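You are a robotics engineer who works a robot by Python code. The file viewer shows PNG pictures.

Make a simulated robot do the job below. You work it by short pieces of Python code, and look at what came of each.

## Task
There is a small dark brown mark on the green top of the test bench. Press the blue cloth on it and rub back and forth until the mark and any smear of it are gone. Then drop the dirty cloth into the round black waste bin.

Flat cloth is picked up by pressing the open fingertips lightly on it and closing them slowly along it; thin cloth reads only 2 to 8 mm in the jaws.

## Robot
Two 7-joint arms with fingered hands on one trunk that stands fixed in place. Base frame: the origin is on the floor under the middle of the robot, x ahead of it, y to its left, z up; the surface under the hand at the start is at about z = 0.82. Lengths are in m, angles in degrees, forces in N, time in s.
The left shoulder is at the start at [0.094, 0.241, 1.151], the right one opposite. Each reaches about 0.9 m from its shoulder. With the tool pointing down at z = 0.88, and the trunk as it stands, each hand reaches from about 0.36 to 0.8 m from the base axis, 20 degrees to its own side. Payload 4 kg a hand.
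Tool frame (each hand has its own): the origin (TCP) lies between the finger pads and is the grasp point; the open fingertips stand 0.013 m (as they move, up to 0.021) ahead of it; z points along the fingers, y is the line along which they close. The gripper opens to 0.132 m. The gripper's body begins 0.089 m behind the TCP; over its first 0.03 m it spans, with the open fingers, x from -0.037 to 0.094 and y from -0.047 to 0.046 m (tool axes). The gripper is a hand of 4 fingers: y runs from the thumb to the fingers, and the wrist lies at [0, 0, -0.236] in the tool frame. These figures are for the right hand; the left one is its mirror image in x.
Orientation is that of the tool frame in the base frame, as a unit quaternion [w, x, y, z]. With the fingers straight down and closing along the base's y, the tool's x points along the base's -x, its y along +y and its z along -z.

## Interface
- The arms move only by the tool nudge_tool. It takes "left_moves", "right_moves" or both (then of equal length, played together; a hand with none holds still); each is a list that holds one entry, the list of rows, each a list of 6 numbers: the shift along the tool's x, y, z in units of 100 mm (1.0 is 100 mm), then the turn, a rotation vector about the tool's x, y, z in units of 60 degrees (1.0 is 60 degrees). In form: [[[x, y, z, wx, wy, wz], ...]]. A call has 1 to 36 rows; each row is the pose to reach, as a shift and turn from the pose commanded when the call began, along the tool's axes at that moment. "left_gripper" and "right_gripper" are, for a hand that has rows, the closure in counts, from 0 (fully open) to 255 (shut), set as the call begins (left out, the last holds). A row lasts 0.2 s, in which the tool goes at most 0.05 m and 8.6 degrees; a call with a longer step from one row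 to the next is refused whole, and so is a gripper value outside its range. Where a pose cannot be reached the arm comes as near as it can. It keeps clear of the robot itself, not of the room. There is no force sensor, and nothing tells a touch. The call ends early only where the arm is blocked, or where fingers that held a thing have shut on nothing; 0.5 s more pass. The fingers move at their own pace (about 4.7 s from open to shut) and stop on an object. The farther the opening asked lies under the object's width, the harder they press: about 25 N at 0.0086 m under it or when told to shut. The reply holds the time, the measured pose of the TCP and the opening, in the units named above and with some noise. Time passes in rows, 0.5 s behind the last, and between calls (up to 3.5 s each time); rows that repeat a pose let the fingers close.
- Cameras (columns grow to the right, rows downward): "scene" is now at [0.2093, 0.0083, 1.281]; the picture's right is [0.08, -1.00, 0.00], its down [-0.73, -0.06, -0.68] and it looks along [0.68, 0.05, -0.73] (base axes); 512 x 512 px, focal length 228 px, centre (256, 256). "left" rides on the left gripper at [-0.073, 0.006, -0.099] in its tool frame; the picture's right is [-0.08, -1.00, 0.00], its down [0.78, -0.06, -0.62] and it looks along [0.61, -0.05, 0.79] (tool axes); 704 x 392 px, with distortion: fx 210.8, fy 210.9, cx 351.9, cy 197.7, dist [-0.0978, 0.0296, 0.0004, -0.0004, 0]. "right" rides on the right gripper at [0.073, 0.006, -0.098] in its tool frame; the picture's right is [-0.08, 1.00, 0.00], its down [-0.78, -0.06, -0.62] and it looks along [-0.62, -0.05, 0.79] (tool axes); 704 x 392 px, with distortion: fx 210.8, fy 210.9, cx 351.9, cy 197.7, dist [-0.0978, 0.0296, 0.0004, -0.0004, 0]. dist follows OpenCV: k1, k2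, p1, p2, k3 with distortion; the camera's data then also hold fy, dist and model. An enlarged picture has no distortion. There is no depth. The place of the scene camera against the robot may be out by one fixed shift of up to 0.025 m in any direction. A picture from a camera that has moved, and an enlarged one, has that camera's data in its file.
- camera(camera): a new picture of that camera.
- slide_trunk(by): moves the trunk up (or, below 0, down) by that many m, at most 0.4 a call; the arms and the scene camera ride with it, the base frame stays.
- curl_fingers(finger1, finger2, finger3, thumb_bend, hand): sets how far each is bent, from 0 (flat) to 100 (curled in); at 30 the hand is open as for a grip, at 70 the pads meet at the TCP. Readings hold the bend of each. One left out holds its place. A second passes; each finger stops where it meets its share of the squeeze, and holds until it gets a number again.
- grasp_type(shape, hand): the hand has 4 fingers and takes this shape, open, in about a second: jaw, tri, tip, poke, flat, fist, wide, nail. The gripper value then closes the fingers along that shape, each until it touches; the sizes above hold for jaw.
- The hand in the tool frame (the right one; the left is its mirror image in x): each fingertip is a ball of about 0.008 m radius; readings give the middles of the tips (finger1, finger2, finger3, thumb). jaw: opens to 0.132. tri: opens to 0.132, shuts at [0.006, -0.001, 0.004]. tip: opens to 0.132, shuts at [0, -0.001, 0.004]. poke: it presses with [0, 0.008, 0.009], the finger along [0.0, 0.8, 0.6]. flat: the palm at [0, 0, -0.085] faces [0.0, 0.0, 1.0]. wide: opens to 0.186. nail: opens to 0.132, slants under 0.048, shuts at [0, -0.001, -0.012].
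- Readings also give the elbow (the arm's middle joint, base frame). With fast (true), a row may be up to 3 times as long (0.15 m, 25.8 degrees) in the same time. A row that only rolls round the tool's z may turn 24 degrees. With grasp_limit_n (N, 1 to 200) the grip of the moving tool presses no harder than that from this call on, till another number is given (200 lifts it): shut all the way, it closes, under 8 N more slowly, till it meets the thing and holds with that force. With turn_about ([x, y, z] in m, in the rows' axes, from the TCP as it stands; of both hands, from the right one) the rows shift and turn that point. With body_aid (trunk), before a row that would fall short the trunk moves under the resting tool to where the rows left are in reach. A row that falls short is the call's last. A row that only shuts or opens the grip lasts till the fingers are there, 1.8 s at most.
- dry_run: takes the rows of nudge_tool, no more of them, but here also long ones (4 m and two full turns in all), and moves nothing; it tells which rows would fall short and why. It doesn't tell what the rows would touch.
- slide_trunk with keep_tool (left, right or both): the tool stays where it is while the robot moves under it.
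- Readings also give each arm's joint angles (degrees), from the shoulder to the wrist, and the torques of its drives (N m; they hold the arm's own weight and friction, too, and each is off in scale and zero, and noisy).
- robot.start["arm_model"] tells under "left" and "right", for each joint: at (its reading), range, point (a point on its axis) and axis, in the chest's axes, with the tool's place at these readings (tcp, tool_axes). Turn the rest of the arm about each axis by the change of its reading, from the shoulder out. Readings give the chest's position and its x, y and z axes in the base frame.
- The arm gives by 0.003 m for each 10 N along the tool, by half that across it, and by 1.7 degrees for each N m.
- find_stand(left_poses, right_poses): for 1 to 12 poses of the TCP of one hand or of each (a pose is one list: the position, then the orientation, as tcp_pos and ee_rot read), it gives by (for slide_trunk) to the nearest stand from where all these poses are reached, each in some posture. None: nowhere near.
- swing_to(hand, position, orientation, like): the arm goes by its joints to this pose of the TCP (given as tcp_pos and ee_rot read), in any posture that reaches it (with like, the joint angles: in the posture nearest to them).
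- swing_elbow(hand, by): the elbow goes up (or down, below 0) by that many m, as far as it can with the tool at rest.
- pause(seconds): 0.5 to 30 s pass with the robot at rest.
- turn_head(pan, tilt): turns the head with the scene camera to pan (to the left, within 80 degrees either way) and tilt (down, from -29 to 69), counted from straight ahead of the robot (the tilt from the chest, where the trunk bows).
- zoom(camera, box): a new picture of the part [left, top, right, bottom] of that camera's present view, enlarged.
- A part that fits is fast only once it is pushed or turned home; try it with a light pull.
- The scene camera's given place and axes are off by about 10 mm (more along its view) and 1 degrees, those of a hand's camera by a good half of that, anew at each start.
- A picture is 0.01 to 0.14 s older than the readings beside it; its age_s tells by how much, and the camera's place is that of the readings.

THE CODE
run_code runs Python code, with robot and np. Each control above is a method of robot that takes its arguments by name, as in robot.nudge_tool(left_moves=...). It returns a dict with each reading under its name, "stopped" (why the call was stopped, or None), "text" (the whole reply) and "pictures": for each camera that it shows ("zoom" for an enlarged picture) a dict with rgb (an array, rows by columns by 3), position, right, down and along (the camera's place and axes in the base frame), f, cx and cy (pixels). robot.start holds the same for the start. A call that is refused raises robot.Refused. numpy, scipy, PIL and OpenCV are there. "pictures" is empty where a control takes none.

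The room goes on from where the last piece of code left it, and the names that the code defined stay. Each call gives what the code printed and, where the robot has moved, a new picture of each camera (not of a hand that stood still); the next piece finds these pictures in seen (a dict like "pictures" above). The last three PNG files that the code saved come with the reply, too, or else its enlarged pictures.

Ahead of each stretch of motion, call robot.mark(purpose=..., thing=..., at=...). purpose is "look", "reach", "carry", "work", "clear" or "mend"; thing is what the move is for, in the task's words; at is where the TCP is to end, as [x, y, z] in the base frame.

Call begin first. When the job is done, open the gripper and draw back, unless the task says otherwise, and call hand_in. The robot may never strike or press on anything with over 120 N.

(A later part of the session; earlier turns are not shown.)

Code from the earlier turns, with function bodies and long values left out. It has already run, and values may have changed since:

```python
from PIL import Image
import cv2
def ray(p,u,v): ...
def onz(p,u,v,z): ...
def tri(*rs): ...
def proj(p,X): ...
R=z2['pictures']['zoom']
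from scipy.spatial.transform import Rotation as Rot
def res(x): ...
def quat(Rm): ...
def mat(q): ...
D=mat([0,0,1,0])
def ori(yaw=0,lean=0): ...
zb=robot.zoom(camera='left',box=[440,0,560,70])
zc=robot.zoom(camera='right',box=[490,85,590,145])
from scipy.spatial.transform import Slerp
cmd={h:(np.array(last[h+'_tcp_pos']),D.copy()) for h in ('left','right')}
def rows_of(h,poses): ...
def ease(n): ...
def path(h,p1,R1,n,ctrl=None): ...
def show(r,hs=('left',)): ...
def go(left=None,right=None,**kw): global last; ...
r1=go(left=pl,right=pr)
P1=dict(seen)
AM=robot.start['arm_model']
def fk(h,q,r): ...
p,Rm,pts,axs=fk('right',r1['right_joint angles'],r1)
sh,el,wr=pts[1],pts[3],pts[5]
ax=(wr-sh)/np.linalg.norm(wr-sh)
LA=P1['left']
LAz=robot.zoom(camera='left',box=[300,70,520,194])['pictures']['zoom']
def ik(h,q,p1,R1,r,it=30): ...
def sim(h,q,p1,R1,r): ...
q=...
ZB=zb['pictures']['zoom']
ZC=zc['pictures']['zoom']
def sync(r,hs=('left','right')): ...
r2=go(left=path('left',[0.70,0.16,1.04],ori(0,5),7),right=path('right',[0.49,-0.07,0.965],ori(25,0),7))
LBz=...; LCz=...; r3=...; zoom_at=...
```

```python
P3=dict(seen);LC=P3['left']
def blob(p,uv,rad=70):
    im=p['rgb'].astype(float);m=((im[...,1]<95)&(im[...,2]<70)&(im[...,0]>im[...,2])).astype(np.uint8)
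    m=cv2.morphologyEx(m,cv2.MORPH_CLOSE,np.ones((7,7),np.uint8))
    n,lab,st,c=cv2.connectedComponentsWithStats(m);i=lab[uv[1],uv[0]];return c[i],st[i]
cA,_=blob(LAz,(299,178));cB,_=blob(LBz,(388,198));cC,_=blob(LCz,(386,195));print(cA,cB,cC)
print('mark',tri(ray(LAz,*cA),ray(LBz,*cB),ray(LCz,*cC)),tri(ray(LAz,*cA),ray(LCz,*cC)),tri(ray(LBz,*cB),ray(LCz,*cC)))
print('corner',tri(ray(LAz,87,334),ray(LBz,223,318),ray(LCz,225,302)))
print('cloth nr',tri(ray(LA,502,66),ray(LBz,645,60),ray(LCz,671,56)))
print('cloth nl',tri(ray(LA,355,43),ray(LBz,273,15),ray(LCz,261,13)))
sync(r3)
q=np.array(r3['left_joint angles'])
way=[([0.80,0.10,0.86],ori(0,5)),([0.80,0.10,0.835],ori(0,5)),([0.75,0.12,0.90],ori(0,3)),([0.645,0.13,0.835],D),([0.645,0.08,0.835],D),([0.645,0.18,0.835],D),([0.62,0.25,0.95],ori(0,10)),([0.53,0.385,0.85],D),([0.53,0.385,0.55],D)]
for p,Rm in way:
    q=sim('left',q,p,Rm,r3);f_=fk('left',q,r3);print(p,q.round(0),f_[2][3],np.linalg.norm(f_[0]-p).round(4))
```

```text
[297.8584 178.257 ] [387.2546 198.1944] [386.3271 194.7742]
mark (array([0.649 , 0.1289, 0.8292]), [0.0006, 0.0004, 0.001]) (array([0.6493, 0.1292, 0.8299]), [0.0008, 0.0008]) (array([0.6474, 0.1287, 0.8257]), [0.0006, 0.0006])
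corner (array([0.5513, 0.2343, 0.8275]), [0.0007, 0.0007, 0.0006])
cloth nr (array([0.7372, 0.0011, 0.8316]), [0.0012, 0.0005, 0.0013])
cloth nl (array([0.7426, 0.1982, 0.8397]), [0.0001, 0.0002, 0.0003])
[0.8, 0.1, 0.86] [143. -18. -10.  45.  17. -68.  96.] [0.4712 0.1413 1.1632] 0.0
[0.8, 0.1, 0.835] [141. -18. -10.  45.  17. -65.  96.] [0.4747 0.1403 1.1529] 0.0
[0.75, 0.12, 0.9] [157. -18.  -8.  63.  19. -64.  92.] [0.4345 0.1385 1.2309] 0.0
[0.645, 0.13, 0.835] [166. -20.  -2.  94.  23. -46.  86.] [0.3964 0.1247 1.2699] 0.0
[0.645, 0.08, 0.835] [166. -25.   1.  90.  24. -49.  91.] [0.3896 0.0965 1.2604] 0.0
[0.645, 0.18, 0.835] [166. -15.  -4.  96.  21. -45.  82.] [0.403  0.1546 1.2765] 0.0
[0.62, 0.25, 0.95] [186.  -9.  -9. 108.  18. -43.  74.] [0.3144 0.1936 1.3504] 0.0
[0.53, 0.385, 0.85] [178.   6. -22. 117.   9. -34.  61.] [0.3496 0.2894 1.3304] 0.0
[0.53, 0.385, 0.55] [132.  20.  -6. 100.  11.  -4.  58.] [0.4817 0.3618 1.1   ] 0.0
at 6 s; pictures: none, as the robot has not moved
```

```python
def swivel(h,q,r,deg):
    p0,R0,pts,_=fk(h,q,r);q=np.array(q,float);n=int(abs(deg))
    for _ in range(n):
        p,Rm,pts,axs=fk(h,q,r)
        J=np.array([np.r_[np.cross(a,p-c),a] for a,c in zip(axs,pts)]).T
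        N=np.linalg.svd(J)[2][-1];N=N/N[2]*np.sign(deg)
        q=ik(h,q+N,p0,R0,r)
    return q
q0=np.array(r3['left_joint angles'])
pre=[0.785,0.11,0.90]
qp=sim('left',q0,pre,ori(0,4),r3)
for d in (-35,-50,-65):
    q=swivel('left',qp,r3,d);print('swivel',d,q.round(0),fk('left',q,r3)[2][3])
    print('  way',np.array([fk('left',q0+(q-q0)*s,r3)[0] for s in (0.25,0.5,0.75)]).round(3).tolist())
    for p,Rm in way:
        q=sim('left',q,p,Rm,r3);f_=fk('left',q,r3);print('  ',p,q.round(0),f_[2][3])
for x,lean in [(0.79,0),(0.80,0),(0.81,0),(0.80,2),(0.81,3),(0.82,5)]:
    t=robot.dry_run(left_moves=rows_of('left',[([x,0.10,0.833],ori(0,lean))]))['text']
    print(x,lean,sim('left',q0,[x,0.10,0.833],ori(0,lean),r3).round(0),t[:200])
```

```text
swivel -35 [142. -30. -45.  49.  53. -79.  82.] [0.4517 0.0901 1.1578]
  way [[0.729, 0.17, 0.927], [0.754, 0.167, 0.92], [0.774, 0.147, 0.912]]
   [0.8, 0.1, 0.86] [137. -29. -45.  45.  53. -75.  85.] [0.4632 0.0948 1.131 ]
   [0.8, 0.1, 0.835] [135. -29. -45.  45.  53. -73.  84.] [0.4652 0.093  1.1204]
   [0.75, 0.12, 0.9] [148. -34. -43.  63.  55. -76.  75.] [0.4272 0.0649 1.179 ]
   [0.645, 0.13, 0.835] [156. -46. -35.  94.  63. -66.  61.] [0.3742 0.0081 1.1856]
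   [0.645, 0.08, 0.835] [157. -50. -33.  90.  64. -68.  67.] [ 0.3583 -0.0109  1.1753]
   [0.645, 0.18, 0.835] [155. -41. -37.  96.  62. -64.  54.] [0.3919 0.0317 1.1948]
   [0.62, 0.25, 0.95] [171. -38. -42. 108.  61. -66.  41.] [0.3478 0.0452 1.2595]
   [0.53, 0.385, 0.85] [161. -20. -46. 117.  58. -54.  20.] [0.4151 0.1432 1.2585]
   [0.53, 0.385, 0.55] [126.  -1. -26. 100.  90. -25.  -3.] [0.5071 0.2474 1.0724]
swivel -50 [137. -33. -60.  49.  66. -84.  79.] [0.4521 0.0766 1.1359]
  way [[0.729, 0.183, 0.923], [0.755, 0.185, 0.917], [0.776, 0.16, 0.912]]
   [0.8, 0.1, 0.86] [132. -32. -60.  45.  66. -80.  82.] [0.4621 0.0829 1.1119]
   [0.8, 0.1, 0.835] [130. -32. -59.  45.  66. -77.  81.] [0.4632 0.0808 1.1009]
   [0.75, 0.12, 0.9] [142. -39. -58.  63.  67. -83.  72.] [0.4282 0.047  1.149 ]
   [0.645, 0.13, 0.835] [146. -53. -53.  94.  73. -76.  56.] [ 0.3709 -0.0174  1.138 ]
   [0.645, 0.08, 0.835] [146. -57. -52.  90.  74. -78.  63.] [ 0.3534 -0.0332  1.1299]
   [0.645, 0.18, 0.835] [145. -48. -54.  96.  73. -75.  50.] [0.391  0.0033 1.1459]
   [0.62, 0.25, 0.95] [158. -46. -60. 108.  71. -78.  36.] [0.3673 0.0132 1.203 ]
   [0.53, 0.385, 0.85] [149. -28. -61. 117.  69. -67.  12.] [0.4385 0.1013 1.1978]
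   [0.53, 0.385, 0.55] [116. -16. -44. 100. 102. -44.   0.] [0.4992 0.1676 1.0167]
swivel -65 [132. -35. -75.  49.  77. -89.  77.] [0.4538 0.0686 1.1128]
  way [[0.728, 0.197, 0.919], [0.755, 0.205, 0.915], [0.778, 0.175, 0.913]]
   [0.8, 0.1, 0.86] [127. -34. -74.  45.  78. -85.  80.] [0.4621 0.0758 1.0914]
   [0.8, 0.1, 0.835] [125. -34. -74.  45.  78. -82.  80.] [0.4624 0.0735 1.0801]
   [0.75, 0.12, 0.9] [134. -41. -74.  63.  78. -89.  70.] [0.4309 0.0369 1.1183]
   [0.645, 0.13, 0.835] [134. -57. -71.  94.  81. -85.  54.] [ 0.3705 -0.0291  1.0967]
   [0.645, 0.08, 0.835] [134. -60. -70.  90.  82. -85.  62.] [ 0.3522 -0.043   1.0918]
   [0.645, 0.18, 0.835] [133. -52. -71.  96.  80. -84.  48.] [ 0.3918 -0.0104  1.1017]
   [0.62, 0.25, 0.95] [145. -49. -78. 108.  78. -88.  33.] [0.3838 0.0002 1.1543]
   [0.53, 0.385, 0.85] [136. -33. -75. 117.  77. -79.   9.] [0.4535 0.0804 1.1381]
   [0.53, 0.385, 0.55] [106. -23. -58. 100. 109. -57.   5.] [0.4803 0.1286 0.9683]
0.79 0 [138. -17. -11.  39.  17. -73.  97.] every row is in reach
left fingertips at the last pose, as now bent (base frame): [[0.816, 0.175, 0.823], [0.793, 0.174, 0.823], [0.77, 0.174, 0.823], [0.794, 0.024, 0.824]]
0.8 0 [134. -16. -11.  31.  16. -77.  98.] every row is in reach
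left fingertips at the last pose, as now bent (base frame): [[0.826, 0.175, 0.822], [0.803, 0.174, 0.823], [0.78, 0.174, 0.823], [0.804, 0.024, 0.824]]
0.81 0 [127. -14. -13.  16.  15. -84. 100.] every row is in reach
left fingertips at the last pose, as now bent (base frame): [[0.836, 0.175, 0.822], [0.813, 0.174, 0.823], [0.79, 0.174, 0.823], [0.814, 0.024, 0.824]]
0.8 2 [137. -17. -11.  38.  17. -71.  97.] every row is in reach
left fingertips at the last pose, as now bent (base frame): [[0.826, 0.175, 0.823], [0.803, 0.174, 0.823], [0.78, 0.174, 0.822], [0.804, 0.024, 0.824]]
0.81 3 [135. -16. -12.  33.  16. -73.  98.] every row is in reach
left fingertips at the last pose, as now bent (base frame): [[0.836, 0.175, 0.824], [0.813, 0.174, 0.823], [0.79, 0.174, 0.822], [0.814, 0.024, 0.824]]
0.82 5 [134. -16. -12.  32.  16. -71.  98.] every row is in reach
left fingertips at the last pose, as now bent (base frame): [[0.846, 0.175, 0.824], [0.823, 0.174, 0.822], [0.8, 0.174, 0.821], [0.824, 0.024, 0.824]]
at 6 s; pictures: scene
```

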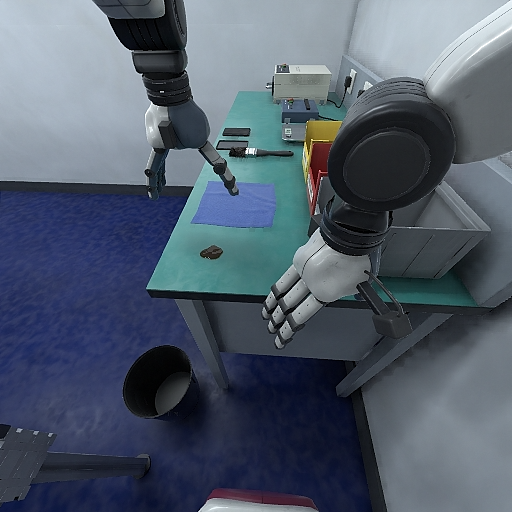

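```python
pre=[0.795,0.10,0.90]
qp=sim('left',q0,pre,ori(0,1),r3)
way=[([0.80,0.10,0.835],ori(0,1)),([0.75,0.12,0.93],ori(0,0)),([0.645,0.13,0.90],D),([0.645,0.13,0.835],D),([0.645,0.08,0.835],D),([0.645,0.18,0.835],D),([0.62,0.25,0.98],ori(0,0)),([0.53,0.385,0.85],D),([0.53,0.385,0.55],D)]
for d in (55,70,85):
    q=swivel('left',qp,r3,d);print('swivel',d,q.round(0),fk('left',q,r3)[2][3])
    print('  way',np.array([fk('left',q0+(q-q0)*s,r3)[0] for s in (0.25,0.5,0.75)]).round(3).tolist())
    for p,Rm in way:
        q=sim('left',q,p,Rm,r3);f_=fk('left',q,r3);print('  ',p,q.round(0),f_[2][3])
```

```text
swivel 55 [137.  -1.  44.  34. -41. -84. 114.] [0.493  0.2117 1.1415]
  way [[0.712, 0.104, 0.91], [0.733, 0.071, 0.902], [0.763, 0.067, 0.903]]
   [0.8, 0.1, 0.835] [131.  -1.  43.  35. -43. -78. 115.] [0.5007 0.2123 1.1101]
   [0.75, 0.12, 0.93] [148.   7.  44.  56. -41. -79. 121.] [0.4688 0.2644 1.2028]
   [0.645, 0.13, 0.9] [160.  17.  41.  92. -45. -64. 135.] [0.4226 0.3233 1.2564]
   [0.645, 0.13, 0.835] [155.  16.  38.  94. -48. -56. 138.] [0.4431 0.3167 1.2314]
   [0.645, 0.08, 0.835] [153.  10.  41.  90. -46. -57. 141.] [0.4529 0.2797 1.2277]
   [0.645, 0.18, 0.835] [156.  22.  35.  96. -50. -56. 134.] [0.4308 0.3523 1.2316]
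   [0.62, 0.25, 0.98] [173.  32.  36.  96. -45. -75. 125.] [0.3518 0.4091 1.2793]
   [0.53, 0.385, 0.85] [182.  56.  14. 117. -67. -65. 124.] [0.2719 0.5224 1.2119]
   [0.53, 0.385, 0.55] [129.  45.  19. 100. -91. -27. 140.] [0.4148 0.4762 1.0686]
swivel 70 [133.   1.  59.  34. -56. -88. 117.] [0.4974 0.2228 1.1281]
  way [[0.703, 0.092, 0.903], [0.722, 0.052, 0.897], [0.757, 0.051, 0.903]]
   [0.8, 0.1, 0.835] [128.   1.  58.  35. -58. -82. 118.] [0.5039 0.2241 1.0961]
   [0.75, 0.12, 0.93] [142.  12.  60.  56. -56. -85. 126.] [0.4789 0.2862 1.1763]
   [0.645, 0.13, 0.9] [150.  25.  57.  92. -59. -74. 144.] [0.4409 0.363  1.209 ]
   [0.645, 0.13, 0.835] [145.  24.  54.  94. -64. -67. 146.] [0.456  0.3606 1.1825]
   [0.645, 0.08, 0.835] [144.  18.  56.  90. -62. -67. 149.] [0.4695 0.3214 1.1815]
   [0.645, 0.18, 0.835] [147.  31.  52.  96. -65. -68. 142.] [0.4394 0.3969 1.1806]
   [0.62, 0.25, 0.98] [162.  41.  55.  96. -58. -85. 133.] [0.3708 0.4475 1.2271]
   [0.53, 0.385, 0.85] [165.  71.  41. 117. -78. -82. 129.] [0.2671 0.5598 1.1262]
   [0.53, 0.385, 0.55] [121.  54.  34. 100. -99. -39. 139.] [0.3787 0.5107 1.0365]
swivel 85 [129.   3.  74.  34. -71. -92. 119.] [0.5013 0.2298 1.1122]
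  way [[0.693, 0.078, 0.895], [0.71, 0.031, 0.893], [0.752, 0.034, 0.906]]
   [0.8, 0.1, 0.835] [124.   3.  73.  35. -73. -86. 120.] [0.5064 0.2318 1.0795]
   [0.75, 0.12, 0.93] [135.  15.  75.  56. -70. -92. 130.] [0.4881 0.2995 1.1449]
   [0.645, 0.13, 0.9] [139.  30.  74.  92. -71. -85. 149.] [0.4567 0.3858 1.1541]
   [0.645, 0.13, 0.835] [134.  30.  71.  94. -76. -79. 150.] [0.4654 0.387  1.1253]
   [0.645, 0.08, 0.835] [133.  23.  72.  90. -75. -79. 154.] [0.4813 0.3473 1.1259]
   [0.645, 0.18, 0.835] [134.  37.  70.  96. -77. -79. 146.] [0.446  0.4228 1.1229]
   [0.62, 0.25, 0.98] [148.  46.  75.  96. -68. -96. 138.] [0.3905 0.4663 1.1738]
   [0.53, 0.385, 0.85] [144.  76.  67. 117. -83. -90. 130.] [0.2691 0.5671 1.0845]
   [0.53, 0.385, 0.55] [ 110.   61.   52.  100. -104.  -48.  136.] [0.3481 0.5297 1.0036]
at 6 s; pictures: none, as the robot has not moved
```

```python
pre=[0.775,0.135,0.925]
qp=sim('left',q0,pre,ori(0,2),r3);qs=swivel('left',qp,r3,66);print(qs.round(0))
tips=np.array(r3['left_fingertips']);mn=[]
for s in np.linspace(0,1,9):
    p,Rm,pts,_=fk('left',q0+(qs-q0)*s,r3);T=p+tips@Rm.T;mn.append((T[:,1].min(),T[:,2].min()));print(p,T[:,1].min().round(3),T[:,2].min().round(3))
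mn=np.array(mn).min(0)
if mn[0]>-0.02 and mn[1]>0.87:
    robot.mark(purpose='reach',thing='blue cloth',at=[0.805,0.10,0.838])
    r4=robot.swing_to(hand='left',position=pre,orientation=quat(ori(0,2)),like=[float(v) for v in qs]);last=r4;print(r4['text'])
```

```text
[141.  10.  56.  50. -54. -84. 121.]
[0.7017 0.1587 0.9351] 0.082 0.929
[0.6946 0.1335 0.9151] 0.057 0.91
[0.6918 0.1131 0.9033] 0.038 0.896
[0.6944 0.098  0.8983] 0.023 0.891
[0.7026 0.0889 0.8987] 0.014 0.891
[0.716  0.0868 0.9031] 0.012 0.896
[0.7337 0.093  0.91  ] 0.018 0.904
[0.754  0.1088 0.9179] 0.033 0.912
[0.775 0.135 0.925] 0.059 0.919
time_s: 8.5
left_tcp_pos: [0.7757, 0.1353, 0.9261]
left_ee_rot: [0.019, 0.0, 1.0, 0.001]
left_width: 0.1318
left_shape: jaw
left_bend: [30.0, 30.0, 30.0, 30.0]
left_fingertips: [[-0.0226, 0.0742, 0.0055], [-0.0002, 0.074, 0.0051], [0.0226, 0.0747, 0.0048], [0.0007, -0.0765, 0.0047]]
left_joint angles: [142.6, 10.6, 55.2, 51.8, -53.5, -82.8, 121.7]
left_joint torques: [21.24, 0.43, 3.4, -3.27, 0.09, -0.1, 0.08]
left_elbow: [0.4821, 0.2756, 1.1713]
right_tcp_pos: [0.4913, -0.0697, 0.8637]
right_ee_rot: [0.0, -0.216, 0.976, 0.0]
right_width: 0.1321
right_shape: jaw
right_bend: [30.0, 30.0, 30.0, 30.0]
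right_fingertips: [[0.0236, 0.0744, 0.0056], [-0.0001, 0.0738, 0.0042], [-0.0228, 0.0735, 0.0042], [0.0, -0.0754, 0.0036]]
right_joint angles: [169.5, 13.2, 45.2, 122.4, -49.1, -47.9, -43.4]
right_joint torques: [13.26, 1.95, 3.3, -2.76, 0.24, -0.16, -0.1]
right_elbow: [0.3911, -0.2993, 1.2966]
trunk travel left (down, up): [-0.064, 0.287]
chest position: [0.1489, 0.0001, 1.0526]
chest axes: [[0.8886, 0.0001, -0.4586], [-0.0001, 1.0, 0.0001], [0.4586, -0.0001, 0.8886]]
head pan, tilt: [4.4, 47.0]
at 9 s; pictures: scene, right, left
```

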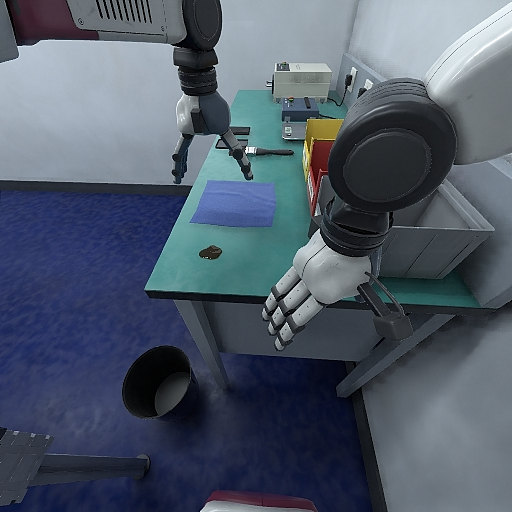

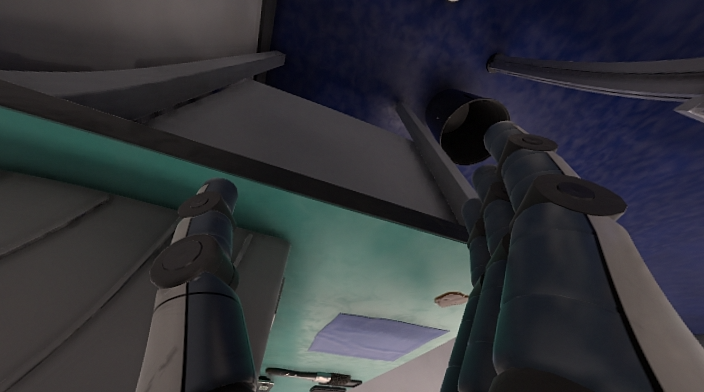

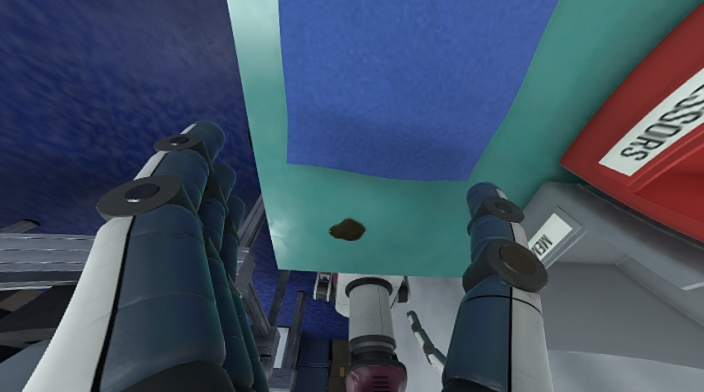

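```python
cmd['left']=(np.array(pre),ori(0,2))
def wrench(r,ref):
    p,Rm,pts,axs=fk('left',r['left_joint angles'],r)
    J=np.array([np.cross(a,p-c) for a,c in zip(axs,pts)])
    d=np.array(r['left_joint torques'])-np.array(ref['left_joint torques'])
    return -np.linalg.lstsq(J,d,rcond=None)[0]
LD=seen['left']
print('cloth nl',tri(ray(LA,355,43),ray(LBz,273,15),ray(LCz,261,13),ray(LD,287,163)))
print('cloth nr',tri(ray(LA,502,66),ray(LBz,645,60),ray(LCz,671,56),ray(LD,469,180)))
G=np.array([0.805,0.10,0.857]);RG=ori(0,2)
r5=go(left=path('left',G,RG,9,ctrl=[[0.805,0.10,0.90]]),left_gripper=95);show(r5);print(r5['chest position'])
za=zoom_at('scene',[0.80,0.10,0.83],100,100);zb_=zoom_at('right',[0.80,0.10,0.83],150,84)
```

```text
cloth nl (array([0.7426, 0.1989, 0.8333]), [0.0008, 0.0002, 0.001, 0.0008])
cloth nr (array([0.7371, 0.0007, 0.8308]), [0.0013, 0.0006, 0.0012, 0.0003])
t 10.8 stopped None
  left tcp_pos [0.8043, 0.1004, 0.8569]
  left ee_rot [0.019, 0.001, 1.0, 0.001]
  left width 0.081
  left bend [45.0, 45.0, 45.0, 46.0]
  left fingertips [[-0.0228, 0.0492, 0.0043], [0.0, 0.0489, 0.0052], [0.0229, 0.0492, 0.0045], [0.001, -0.0497, 0.0039]]
  left joint angles [132.4, 1.1, 53.1, 36.0, -52.5, -80.8, 117.4]
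  left joint torques [22.44, 1.49, 2.38, -3.55, -0.05, -0.09, 0.11]
  left elbow [0.5024, 0.225, 1.1132]
[0.1487, 0.0002, 1.0527]
at 11 s; pictures: scene, left, 067_zoom.png, 069_zoom.png
```

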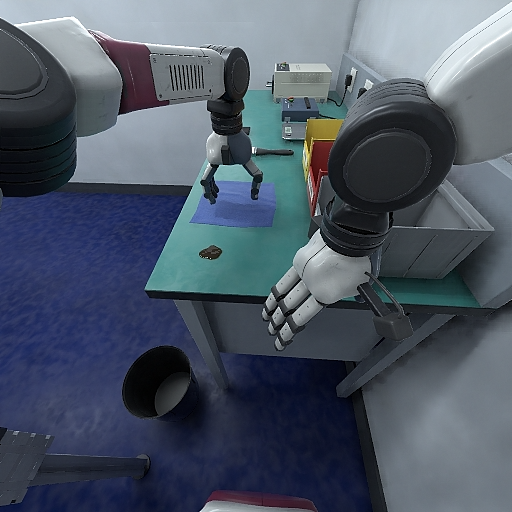

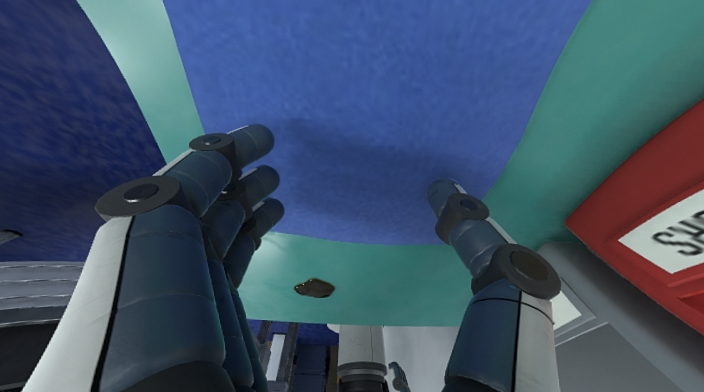

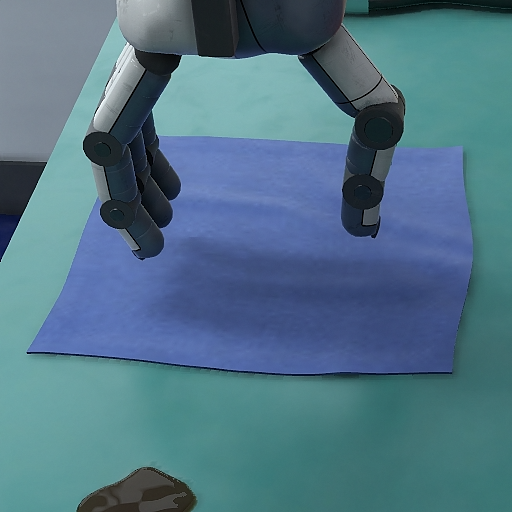

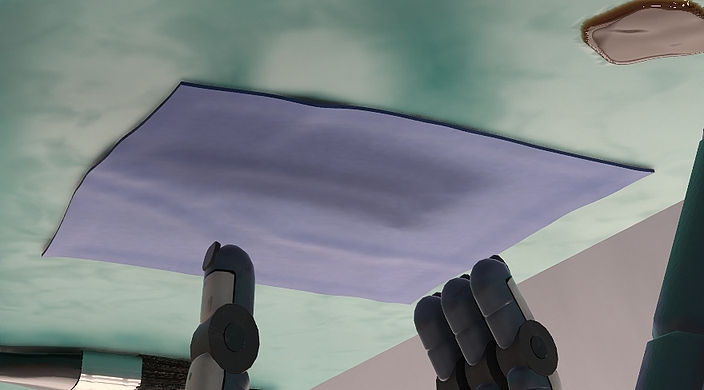

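```python
r6=go(left=path('left',[0.805,0.10,0.837],RG,5));show(r6);print(wrench(r6,r5))
za=zoom_at('scene',[0.80,0.10,0.83],100,100);zb_=zoom_at('right',[0.80,0.10,0.83],120,68)
```

```text
t 12.0 stopped None
  left tcp_pos [0.8049, 0.1003, 0.8372]
  left ee_rot [0.019, 0.001, 1.0, 0.001]
  left width 0.081
  left bend [45.0, 45.0, 45.0, 46.0]
  left fingertips [[-0.0228, 0.0492, 0.0043], [0.0, 0.0489, 0.0052], [0.0229, 0.0492, 0.0045], [0.001, -0.0497, 0.0039]]
  left joint angles [131.0, 1.3, 52.3, 36.9, -52.6, -78.7, 117.7]
  left joint torques [22.14, 1.53, 2.46, -3.41, 0.01, -0.09, 0.12]
  left elbow [0.5057, 0.2222, 1.104]
[0.1202 0.0477 0.3895]
at 12 s; pictures: scene, left, 073_zoom.png, 075_zoom.png
```

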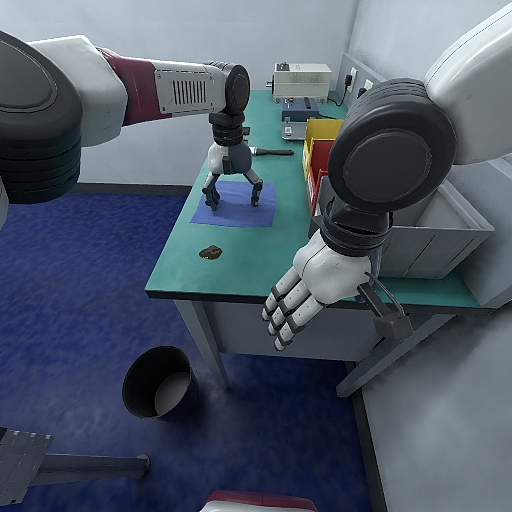

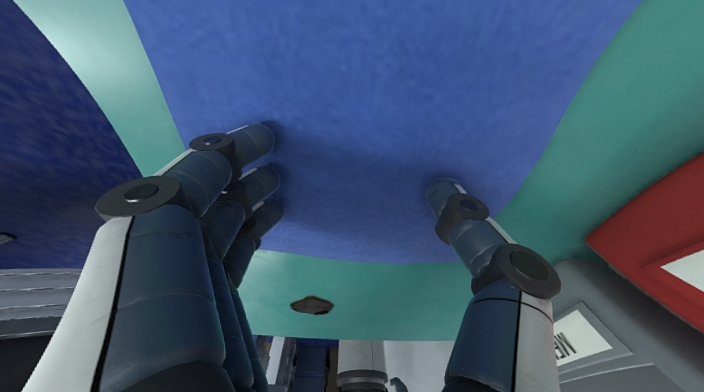

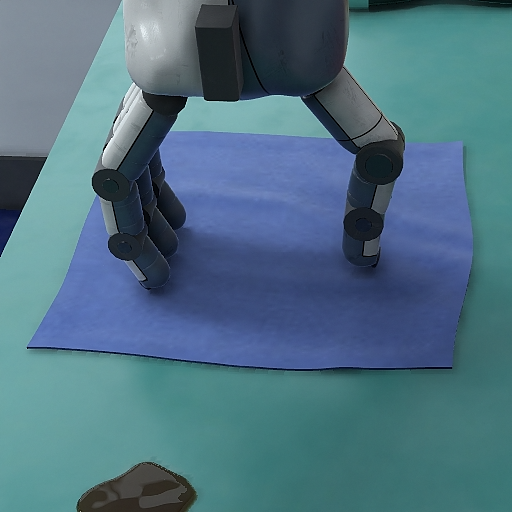

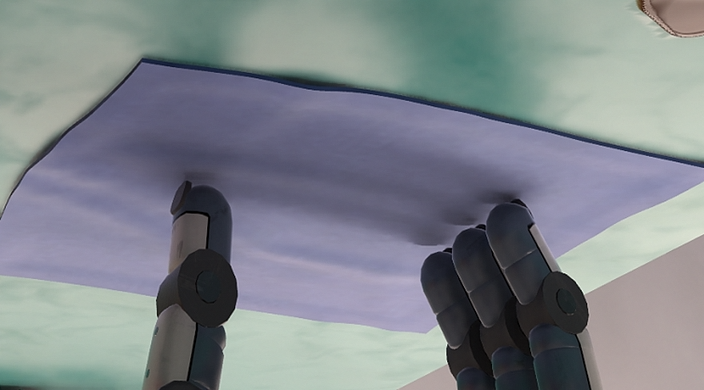

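```python
r7=go(left=path('left',[0.805,0.10,0.832],RG,2));show(r7);print(wrench(r7,r6))
zb_=zoom_at('right',[0.80,0.10,0.83],120,68)
```

```text
t 12.6 stopped None
  left tcp_pos [0.8055, 0.1012, 0.8352]
  left ee_rot [0.019, 0.0, 1.0, 0.001]
  left width 0.0809
  left bend [45.0, 45.0, 45.0, 46.0]
  left fingertips [[-0.0228, 0.0492, 0.0043], [0.0, 0.0489, 0.0052], [0.0229, 0.0492, 0.0045], [0.001, -0.0497, 0.0039]]
  left joint angles [130.7, 1.1, 52.1, 36.7, -52.6, -78.5, 117.7]
  left joint torques [18.53, 0.89, 1.8, -2.81, 0.12, -0.35, 0.08]
  left elbow [0.5047, 0.2228, 1.1053]
[-0.363   0.4892  5.53  ]
at 13 s; pictures: scene, 079_zoom.png
```

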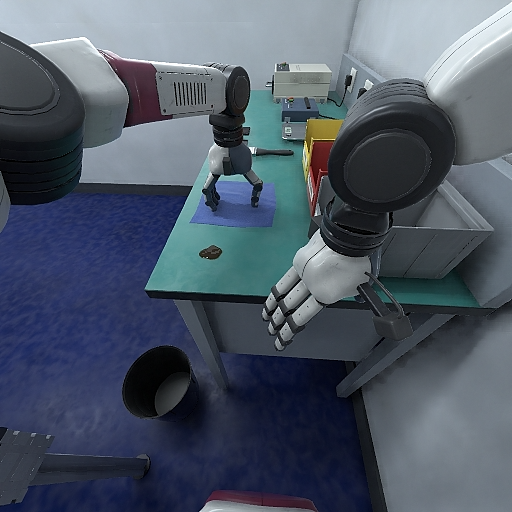

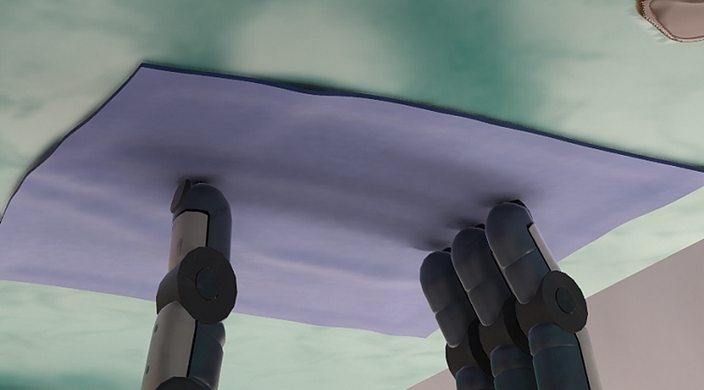

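```python
r8=go(left=path('left',[0.805,0.10,0.8315],RG,15),left_gripper=255);show(r8);print(wrench(r8,r6))
za=zoom_at('scene',[0.80,0.10,0.83],100,100);zb_=zoom_at('right',[0.80,0.10,0.83],150,84)
Image.fromarray(robot.camera(camera='left')['pictures']['left']['rgb']).save('l.png')
Image.fromarray(za['rgb']).save('a.png');Image.fromarray(zb_['rgb'][::-1,::-1]).save('b.png')
```

```text
t 19.0 stopped None
  left tcp_pos [0.8036, 0.0996, 0.8324]
  left ee_rot [0.019, 0.0, 1.0, 0.0]
  left width 0.0087
  left bend [79.0, 66.0, 67.0, 72.0]
  left fingertips [[-0.023, -0.012, -0.0015], [-0.0002, 0.0157, 0.0043], [0.0232, 0.0147, 0.0022], [0.0002, -0.0005, -0.003]]
  left joint angles [130.7, 1.2, 52.1, 37.0, -52.6, -78.3, 117.8]
  left joint torques [19.62, 0.87, 2.02, -2.82, 0.08, -0.26, 0.1]
  left elbow [0.5059, 0.2245, 1.1045]
[-0.0482  0.5926  3.8613]
at 19 s; pictures: scene, left, l.png, a.png, b.png
```

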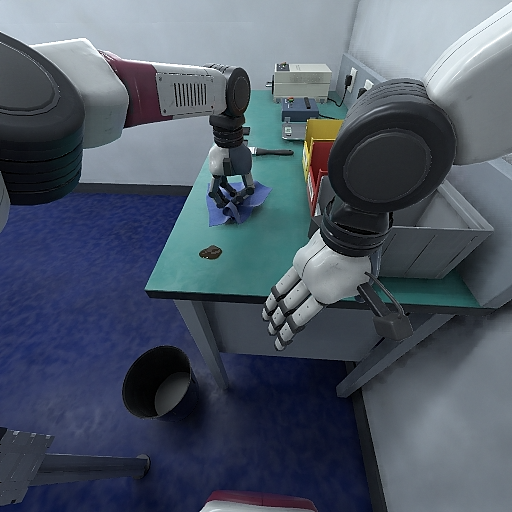

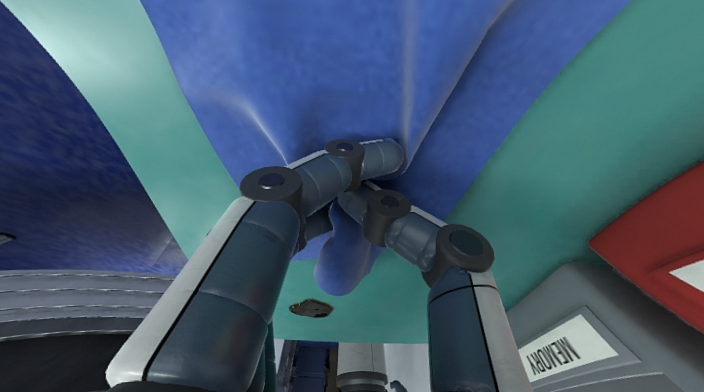

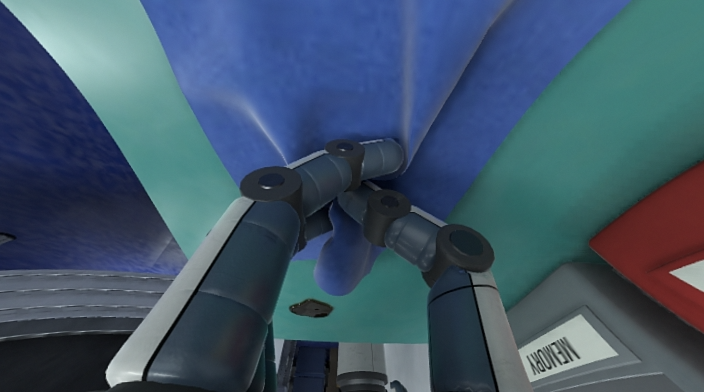

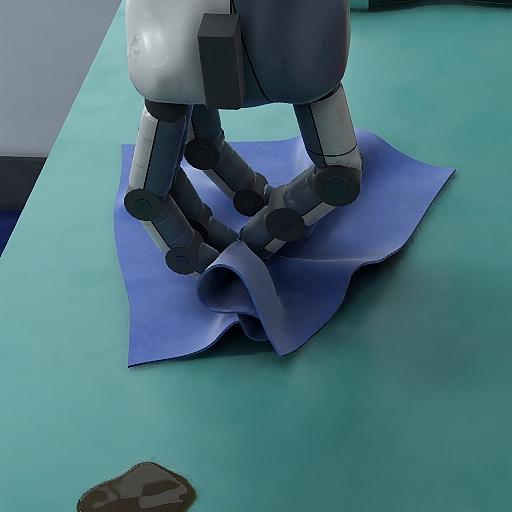

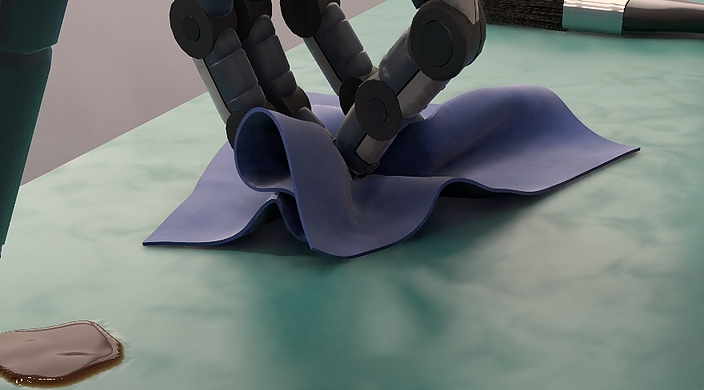

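```python
print('mark',onz(LAz,*cA,0.82),onz(LBz,*cB,0.82),onz(LCz,*cC,0.82))
robot.mark(purpose='carry',thing='blue cloth',at=[0.652,0.118,0.833])
r9=go(left=path('left',[0.652,0.118,0.868],D,14,ctrl=[[0.805,0.10,0.91],[0.68,0.115,0.91]]));show(r9)
def views(X,ws=130,wr=190):
    a=zoom_at('scene',X,ws,ws);b=zoom_at('right',X,wr,int(wr*0.56))
    Image.fromarray(a['rgb']).save('a.png');Image.fromarray(b['rgb'][::-1,::-1]).save('b.png');return a,b
va,vb=views([0.67,0.12,0.835])
```

```text
mark [0.6468 0.1261 0.82  ] [0.6455 0.1275 0.82  ] [0.6441 0.1284 0.82  ]
t 22.1 stopped None
  left tcp_pos [0.6527, 0.117, 0.8669]
  left ee_rot [0.0, 0.001, 1.0, 0.001]
  left width 0.0076
  left bend [79.0, 66.0, 68.0, 73.0]
  left fingertips [[-0.0231, -0.0115, -0.0019], [-0.0002, 0.0157, 0.0043], [0.0229, 0.0141, 0.0017], [0.0005, 0.0005, -0.0029]]
  left joint angles [150.3, 21.1, 51.8, 91.6, -57.5, -67.9, 143.3]
  left joint torques [17.3, 0.55, 4.96, -3.16, 0.13, -0.26, 0.04]
  left elbow [0.4527, 0.3439, 1.2069]
at 22 s; pictures: scene, left, a.png, b.png
```

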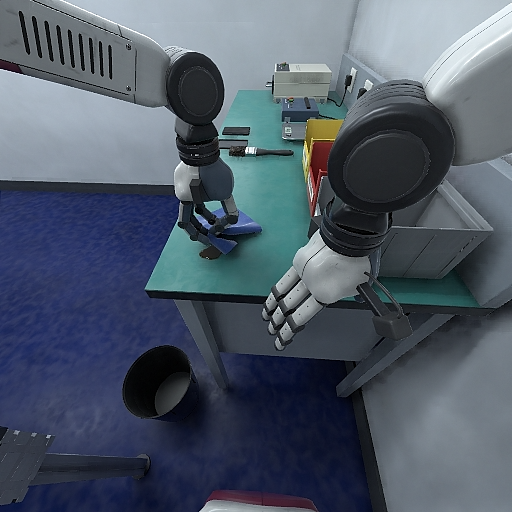

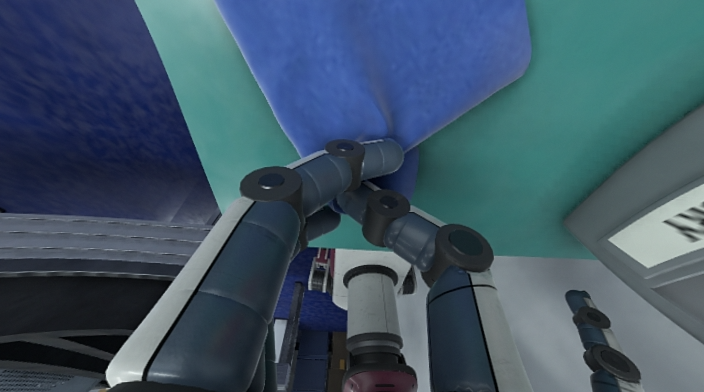

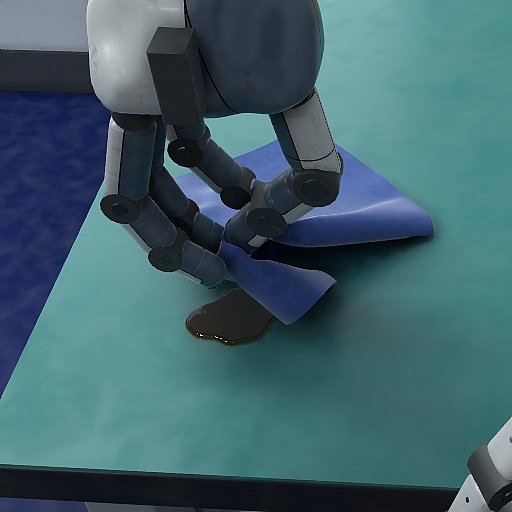

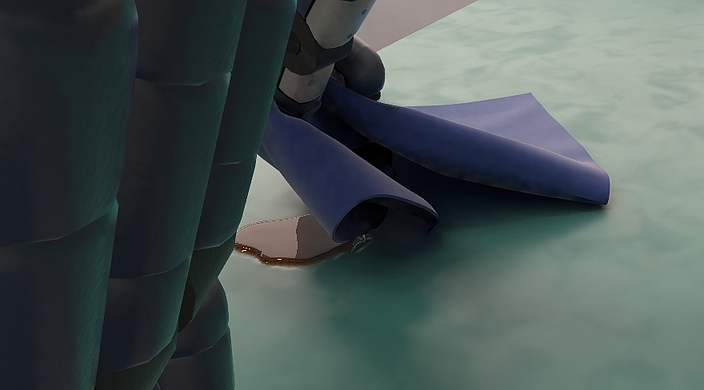

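```python
a=zoom_at('scene',[0.655,0.12,0.85],70,70);b=zoom_at('right',[0.66,0.11,0.845],100,56)
c=robot.zoom(camera='left',box=[230,110,470,245])['pictures']['zoom']
def br(im,g=0.6): return (255*(im/255.)**g).astype(np.uint8)
Image.fromarray(br(a['rgb'])).resize((900,900),Image.LANCZOS).save('a.png');Image.fromarray(br(b['rgb'][::-1,::-1],0.5)).save('b.png');Image.fromarray(br(c['rgb'])).save('l.png')
for n,uv in dict(c1=(432,232),c2=(338,143),c3=(288,323),c4=(336,283)).items(): print(n,onz(va,*uv,0.825))
```

```text
c1 [0.7109 0.0261 0.825 ]
c2 [0.7939 0.092  0.825 ]
c3 [0.6323 0.097  0.825 ]
c4 [0.6643 0.0759 0.825 ]
at 22 s; pictures: a.png, b.png, l.png
```

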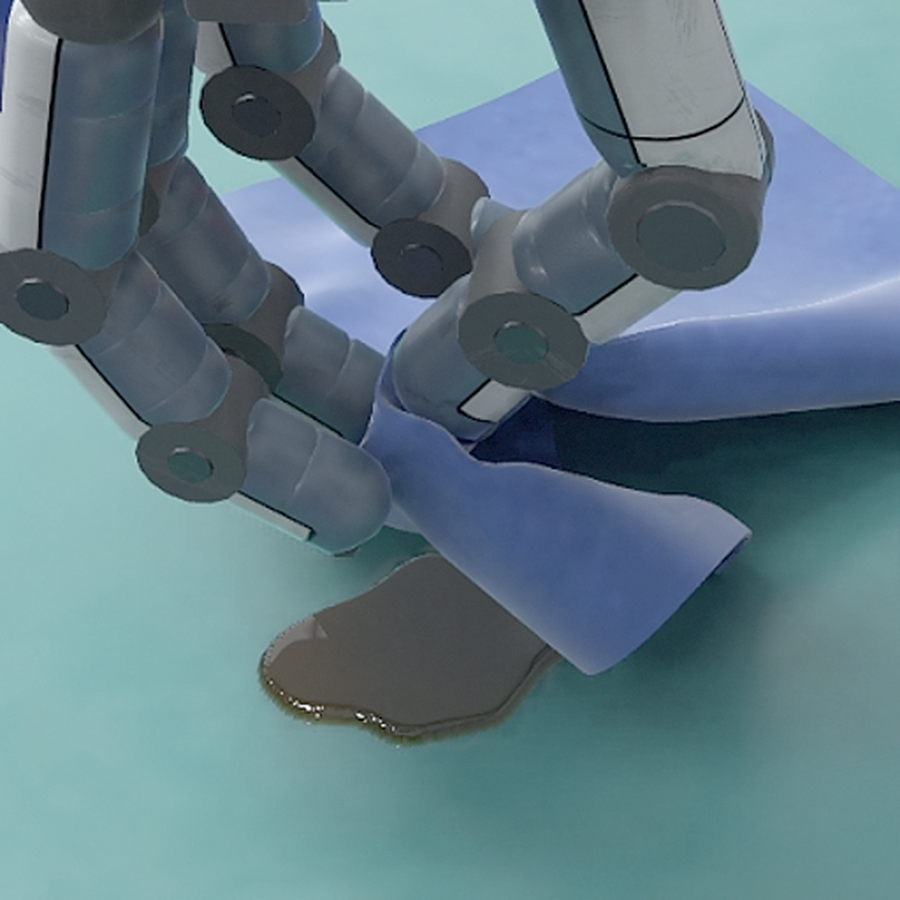

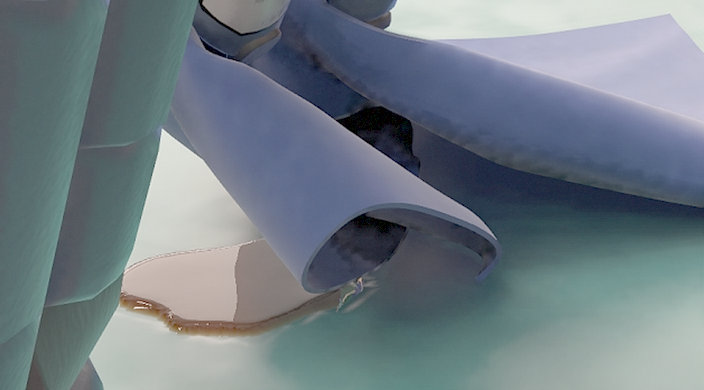

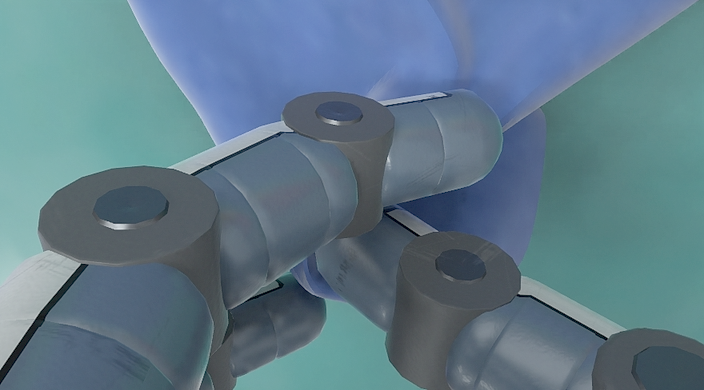

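```python
def tilt(deg,dirxy=(0.65,-0.76)):
    d=np.r_[dirxy,0]/np.linalg.norm(dirxy)
    return Rot.from_rotvec(np.cross([0,0,1],d)*np.radians(deg)).as_matrix()@D
RW=tilt(13);print(np.array(r9['left_fingertips'])@RW.T)
print(sim('left',r9['left_joint angles'],[0.632,0.136,0.835],RW,r9).round(0))
robot.mark(purpose='work',thing='dark brown mark, pressed with the blue cloth',at=[0.632,0.136,0.835])
r10=go(left=path('left',[0.632,0.136,0.835],RW,9,ctrl=[[0.632,0.136,0.858]]));show(r10);print(wrench(r10,r9))
va,vb=views([0.66,0.12,0.835],110,150)
```

```text
[[ 0.023  -0.0114 -0.0035]
 [-0.0002  0.0162 -0.0015]
 [-0.0227  0.0139  0.0041]
 [-0.0001 -0.      0.003 ]]
[147.  15.  49.  87. -55. -76. 142.]
t 24.4 stopped None
  left tcp_pos [0.6316, 0.1364, 0.8359]
  left ee_rot [-0.072, 0.0, 0.994, 0.086]
  left width 0.0075
  left bend [79.0, 66.0, 68.0, 73.0]
  left fingertips [[-0.0236, -0.0134, -0.0016], [-0.0002, 0.0157, 0.0043], [0.0229, 0.0141, 0.0017], [0.0005, 0.0005, -0.0029]]
  left joint angles [147.2, 15.2, 48.0, 87.2, -54.8, -75.6, 142.1]
  left joint torques [17.38, 0.07, 4.17, -2.64, 0.03, -0.07, 0.09]
  left elbow [0.4673, 0.3092, 1.196]
[ 0.4858 -0.4068  0.5092]
at 24 s; pictures: scene, left, a.png, b.png
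```

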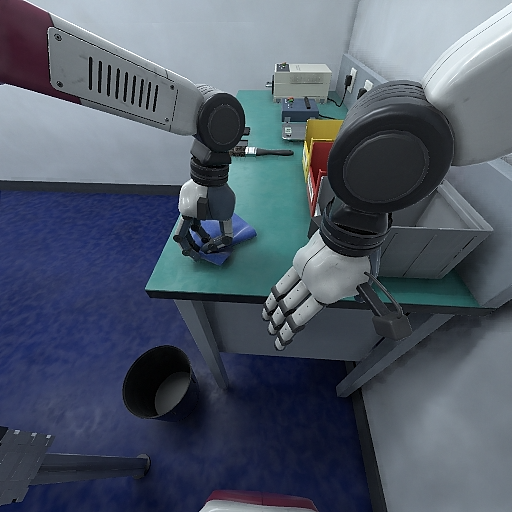

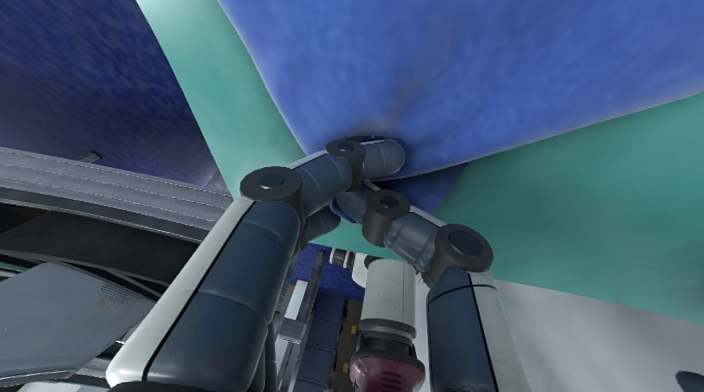

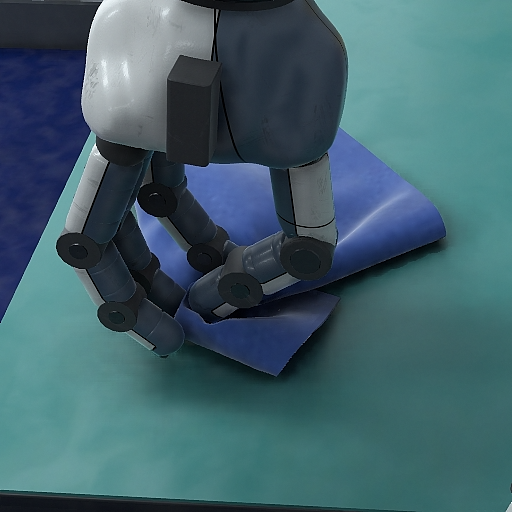

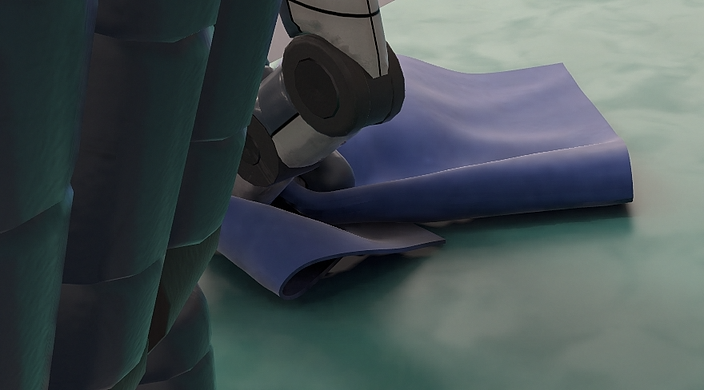

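```python
ps=[([0.632,0.136,0.832],RW)]
N=30
for i in range(1,N+1):
    x=np.interp(i,[0,6,12,30],[0.632,0.620,0.620,0.648])
    ps.append(([x,0.134+0.042*np.sin(2*np.pi*i/8),0.831],RW))
r11=go(left=ps);show(r11);print(wrench(r11,r10))
va,vb=views([0.65,0.125,0.825],110,150)
```

```text
t 31.0 stopped None
  left tcp_pos [0.6486, 0.094, 0.8346]
  left ee_rot [-0.07, -0.002, 0.993, 0.09]
  left width 0.0065
  left bend [77.0, 65.0, 69.0, 75.0]
  left fingertips [[-0.0232, -0.0087, 0.0001], [0.0002, 0.0158, 0.005], [0.0236, 0.0128, 0.0011], [0.0001, 0.0022, -0.004]]
  left joint angles [144.1, 8.3, 49.7, 78.3, -52.8, -78.0, 141.9]
  left joint torques [14.52, -0.76, 4.95, -1.59, 0.85, 1.66, 0.0]
  left elbow [0.4821, 0.2666, 1.183]
[-0.7647  4.1705  6.0122]
at 31 s; pictures: scene, left, a.png, b.png
```

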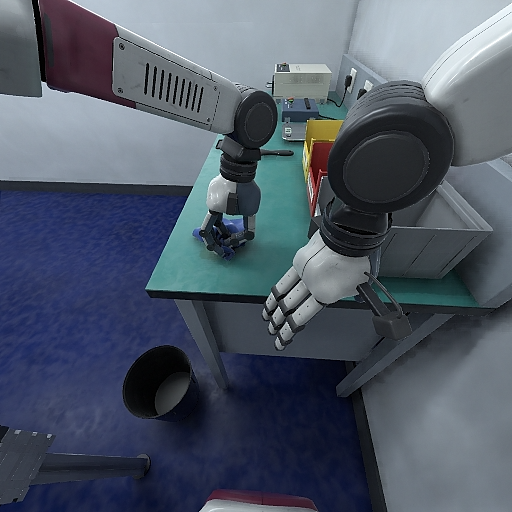

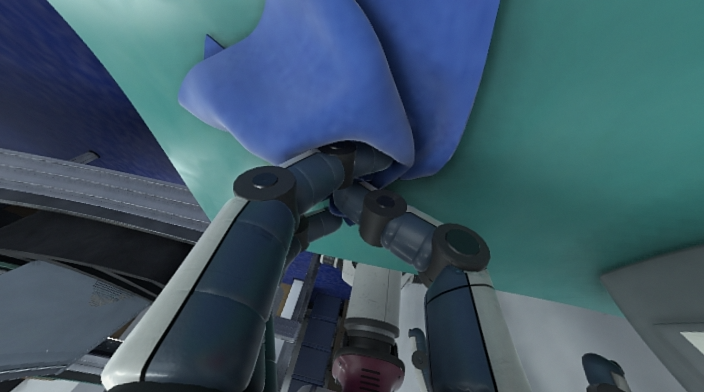

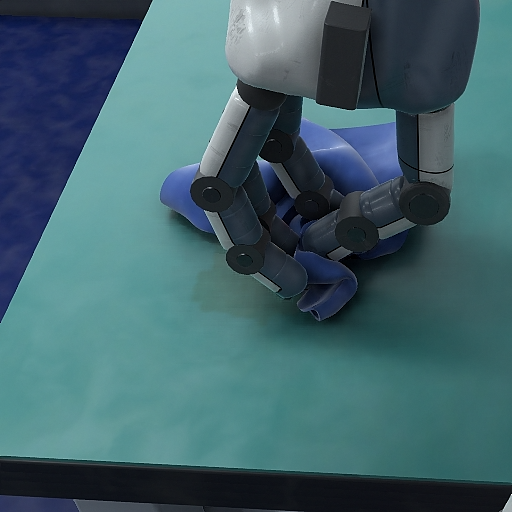

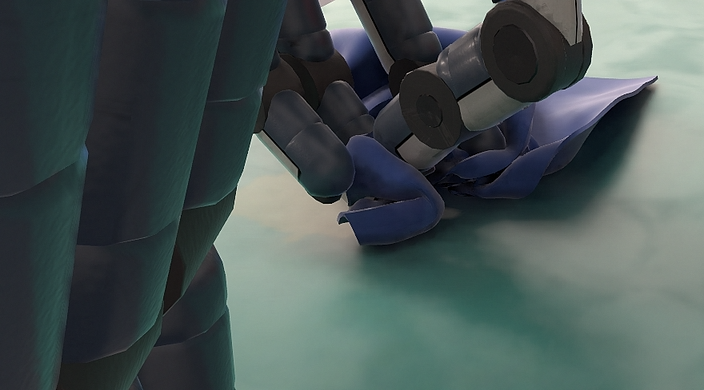

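```python
def ortho(p,x0=0.55,x1=0.76,y0=0.02,y1=0.23,res=0.0004,z=0.82):
    xs=np.arange(x1,x0,-res);ys=np.arange(y1,y0,-res);X,Y=np.meshgrid(xs,ys,indexing='ij')
    V=np.stack([X,Y,np.full_like(X,z)],-1)-p['position'];a=V@p['along'];x=V@p['right']/a;y=V@p['down']/a
    if 'dist' in p:
        k1,k2,p1,p2,_=p['dist'];r=x*x+y*y;s=1+k1*r+k2*r*r;x,y=x*s,y*s
    return cv2.remap(p['rgb'],(p['cx']+p['f']*x).astype(np.float32),(p['cy']+p['f']*y).astype(np.float32),cv2.INTER_LINEAR)
def ratio(im,span=0.12):
    f=cv2.GaussianBlur(im.astype(np.float32),(0,0),2)+1;q=np.log(f[...,0]/f[...,2]);g=(f[...,1]>f[...,0]*1.15)&(f[...,1]>f[...,2])
    m=np.median(q[g]);v=np.clip((q-m)/span*128+100,0,255).astype(np.uint8)
    o=cv2.applyColorMap(v,cv2.COLORMAP_INFERNO)[...,::-1].copy();o[~g]=(70,70,70);return o
def grid(im,x1=0.76,y1=0.23,res=0.0004):
    im=im.copy()
    for x in np.arange(0.56,x1,0.02):
        r=int((x1-x)/res);cv2.line(im,(0,r),(8,r),(255,255,255));cv2.putText(im,'%.2f'%x,(10,r+4),0,0.35,(255,255,255))
    for y in np.arange(-0.1,y1,0.02):
        c=int((y1-y)/res);cv2.line(im,(c,0),(c,8),(255,255,255));cv2.putText(im,'%.2f'%y,(c-14,20),0,0.35,(255,255,255))
    return im
def smap(p,name='m.png',span=0.2):
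    o=ortho(p);Image.fromarray(np.hstack([grid(o),grid(ratio(o,span))])).save(name)
smap(va);smap(P3['scene'],'m0.png');smap(vb,'m1.png',0.5)
```

```text
at 31 s; pictures: m.png, m0.png, m1.png
```

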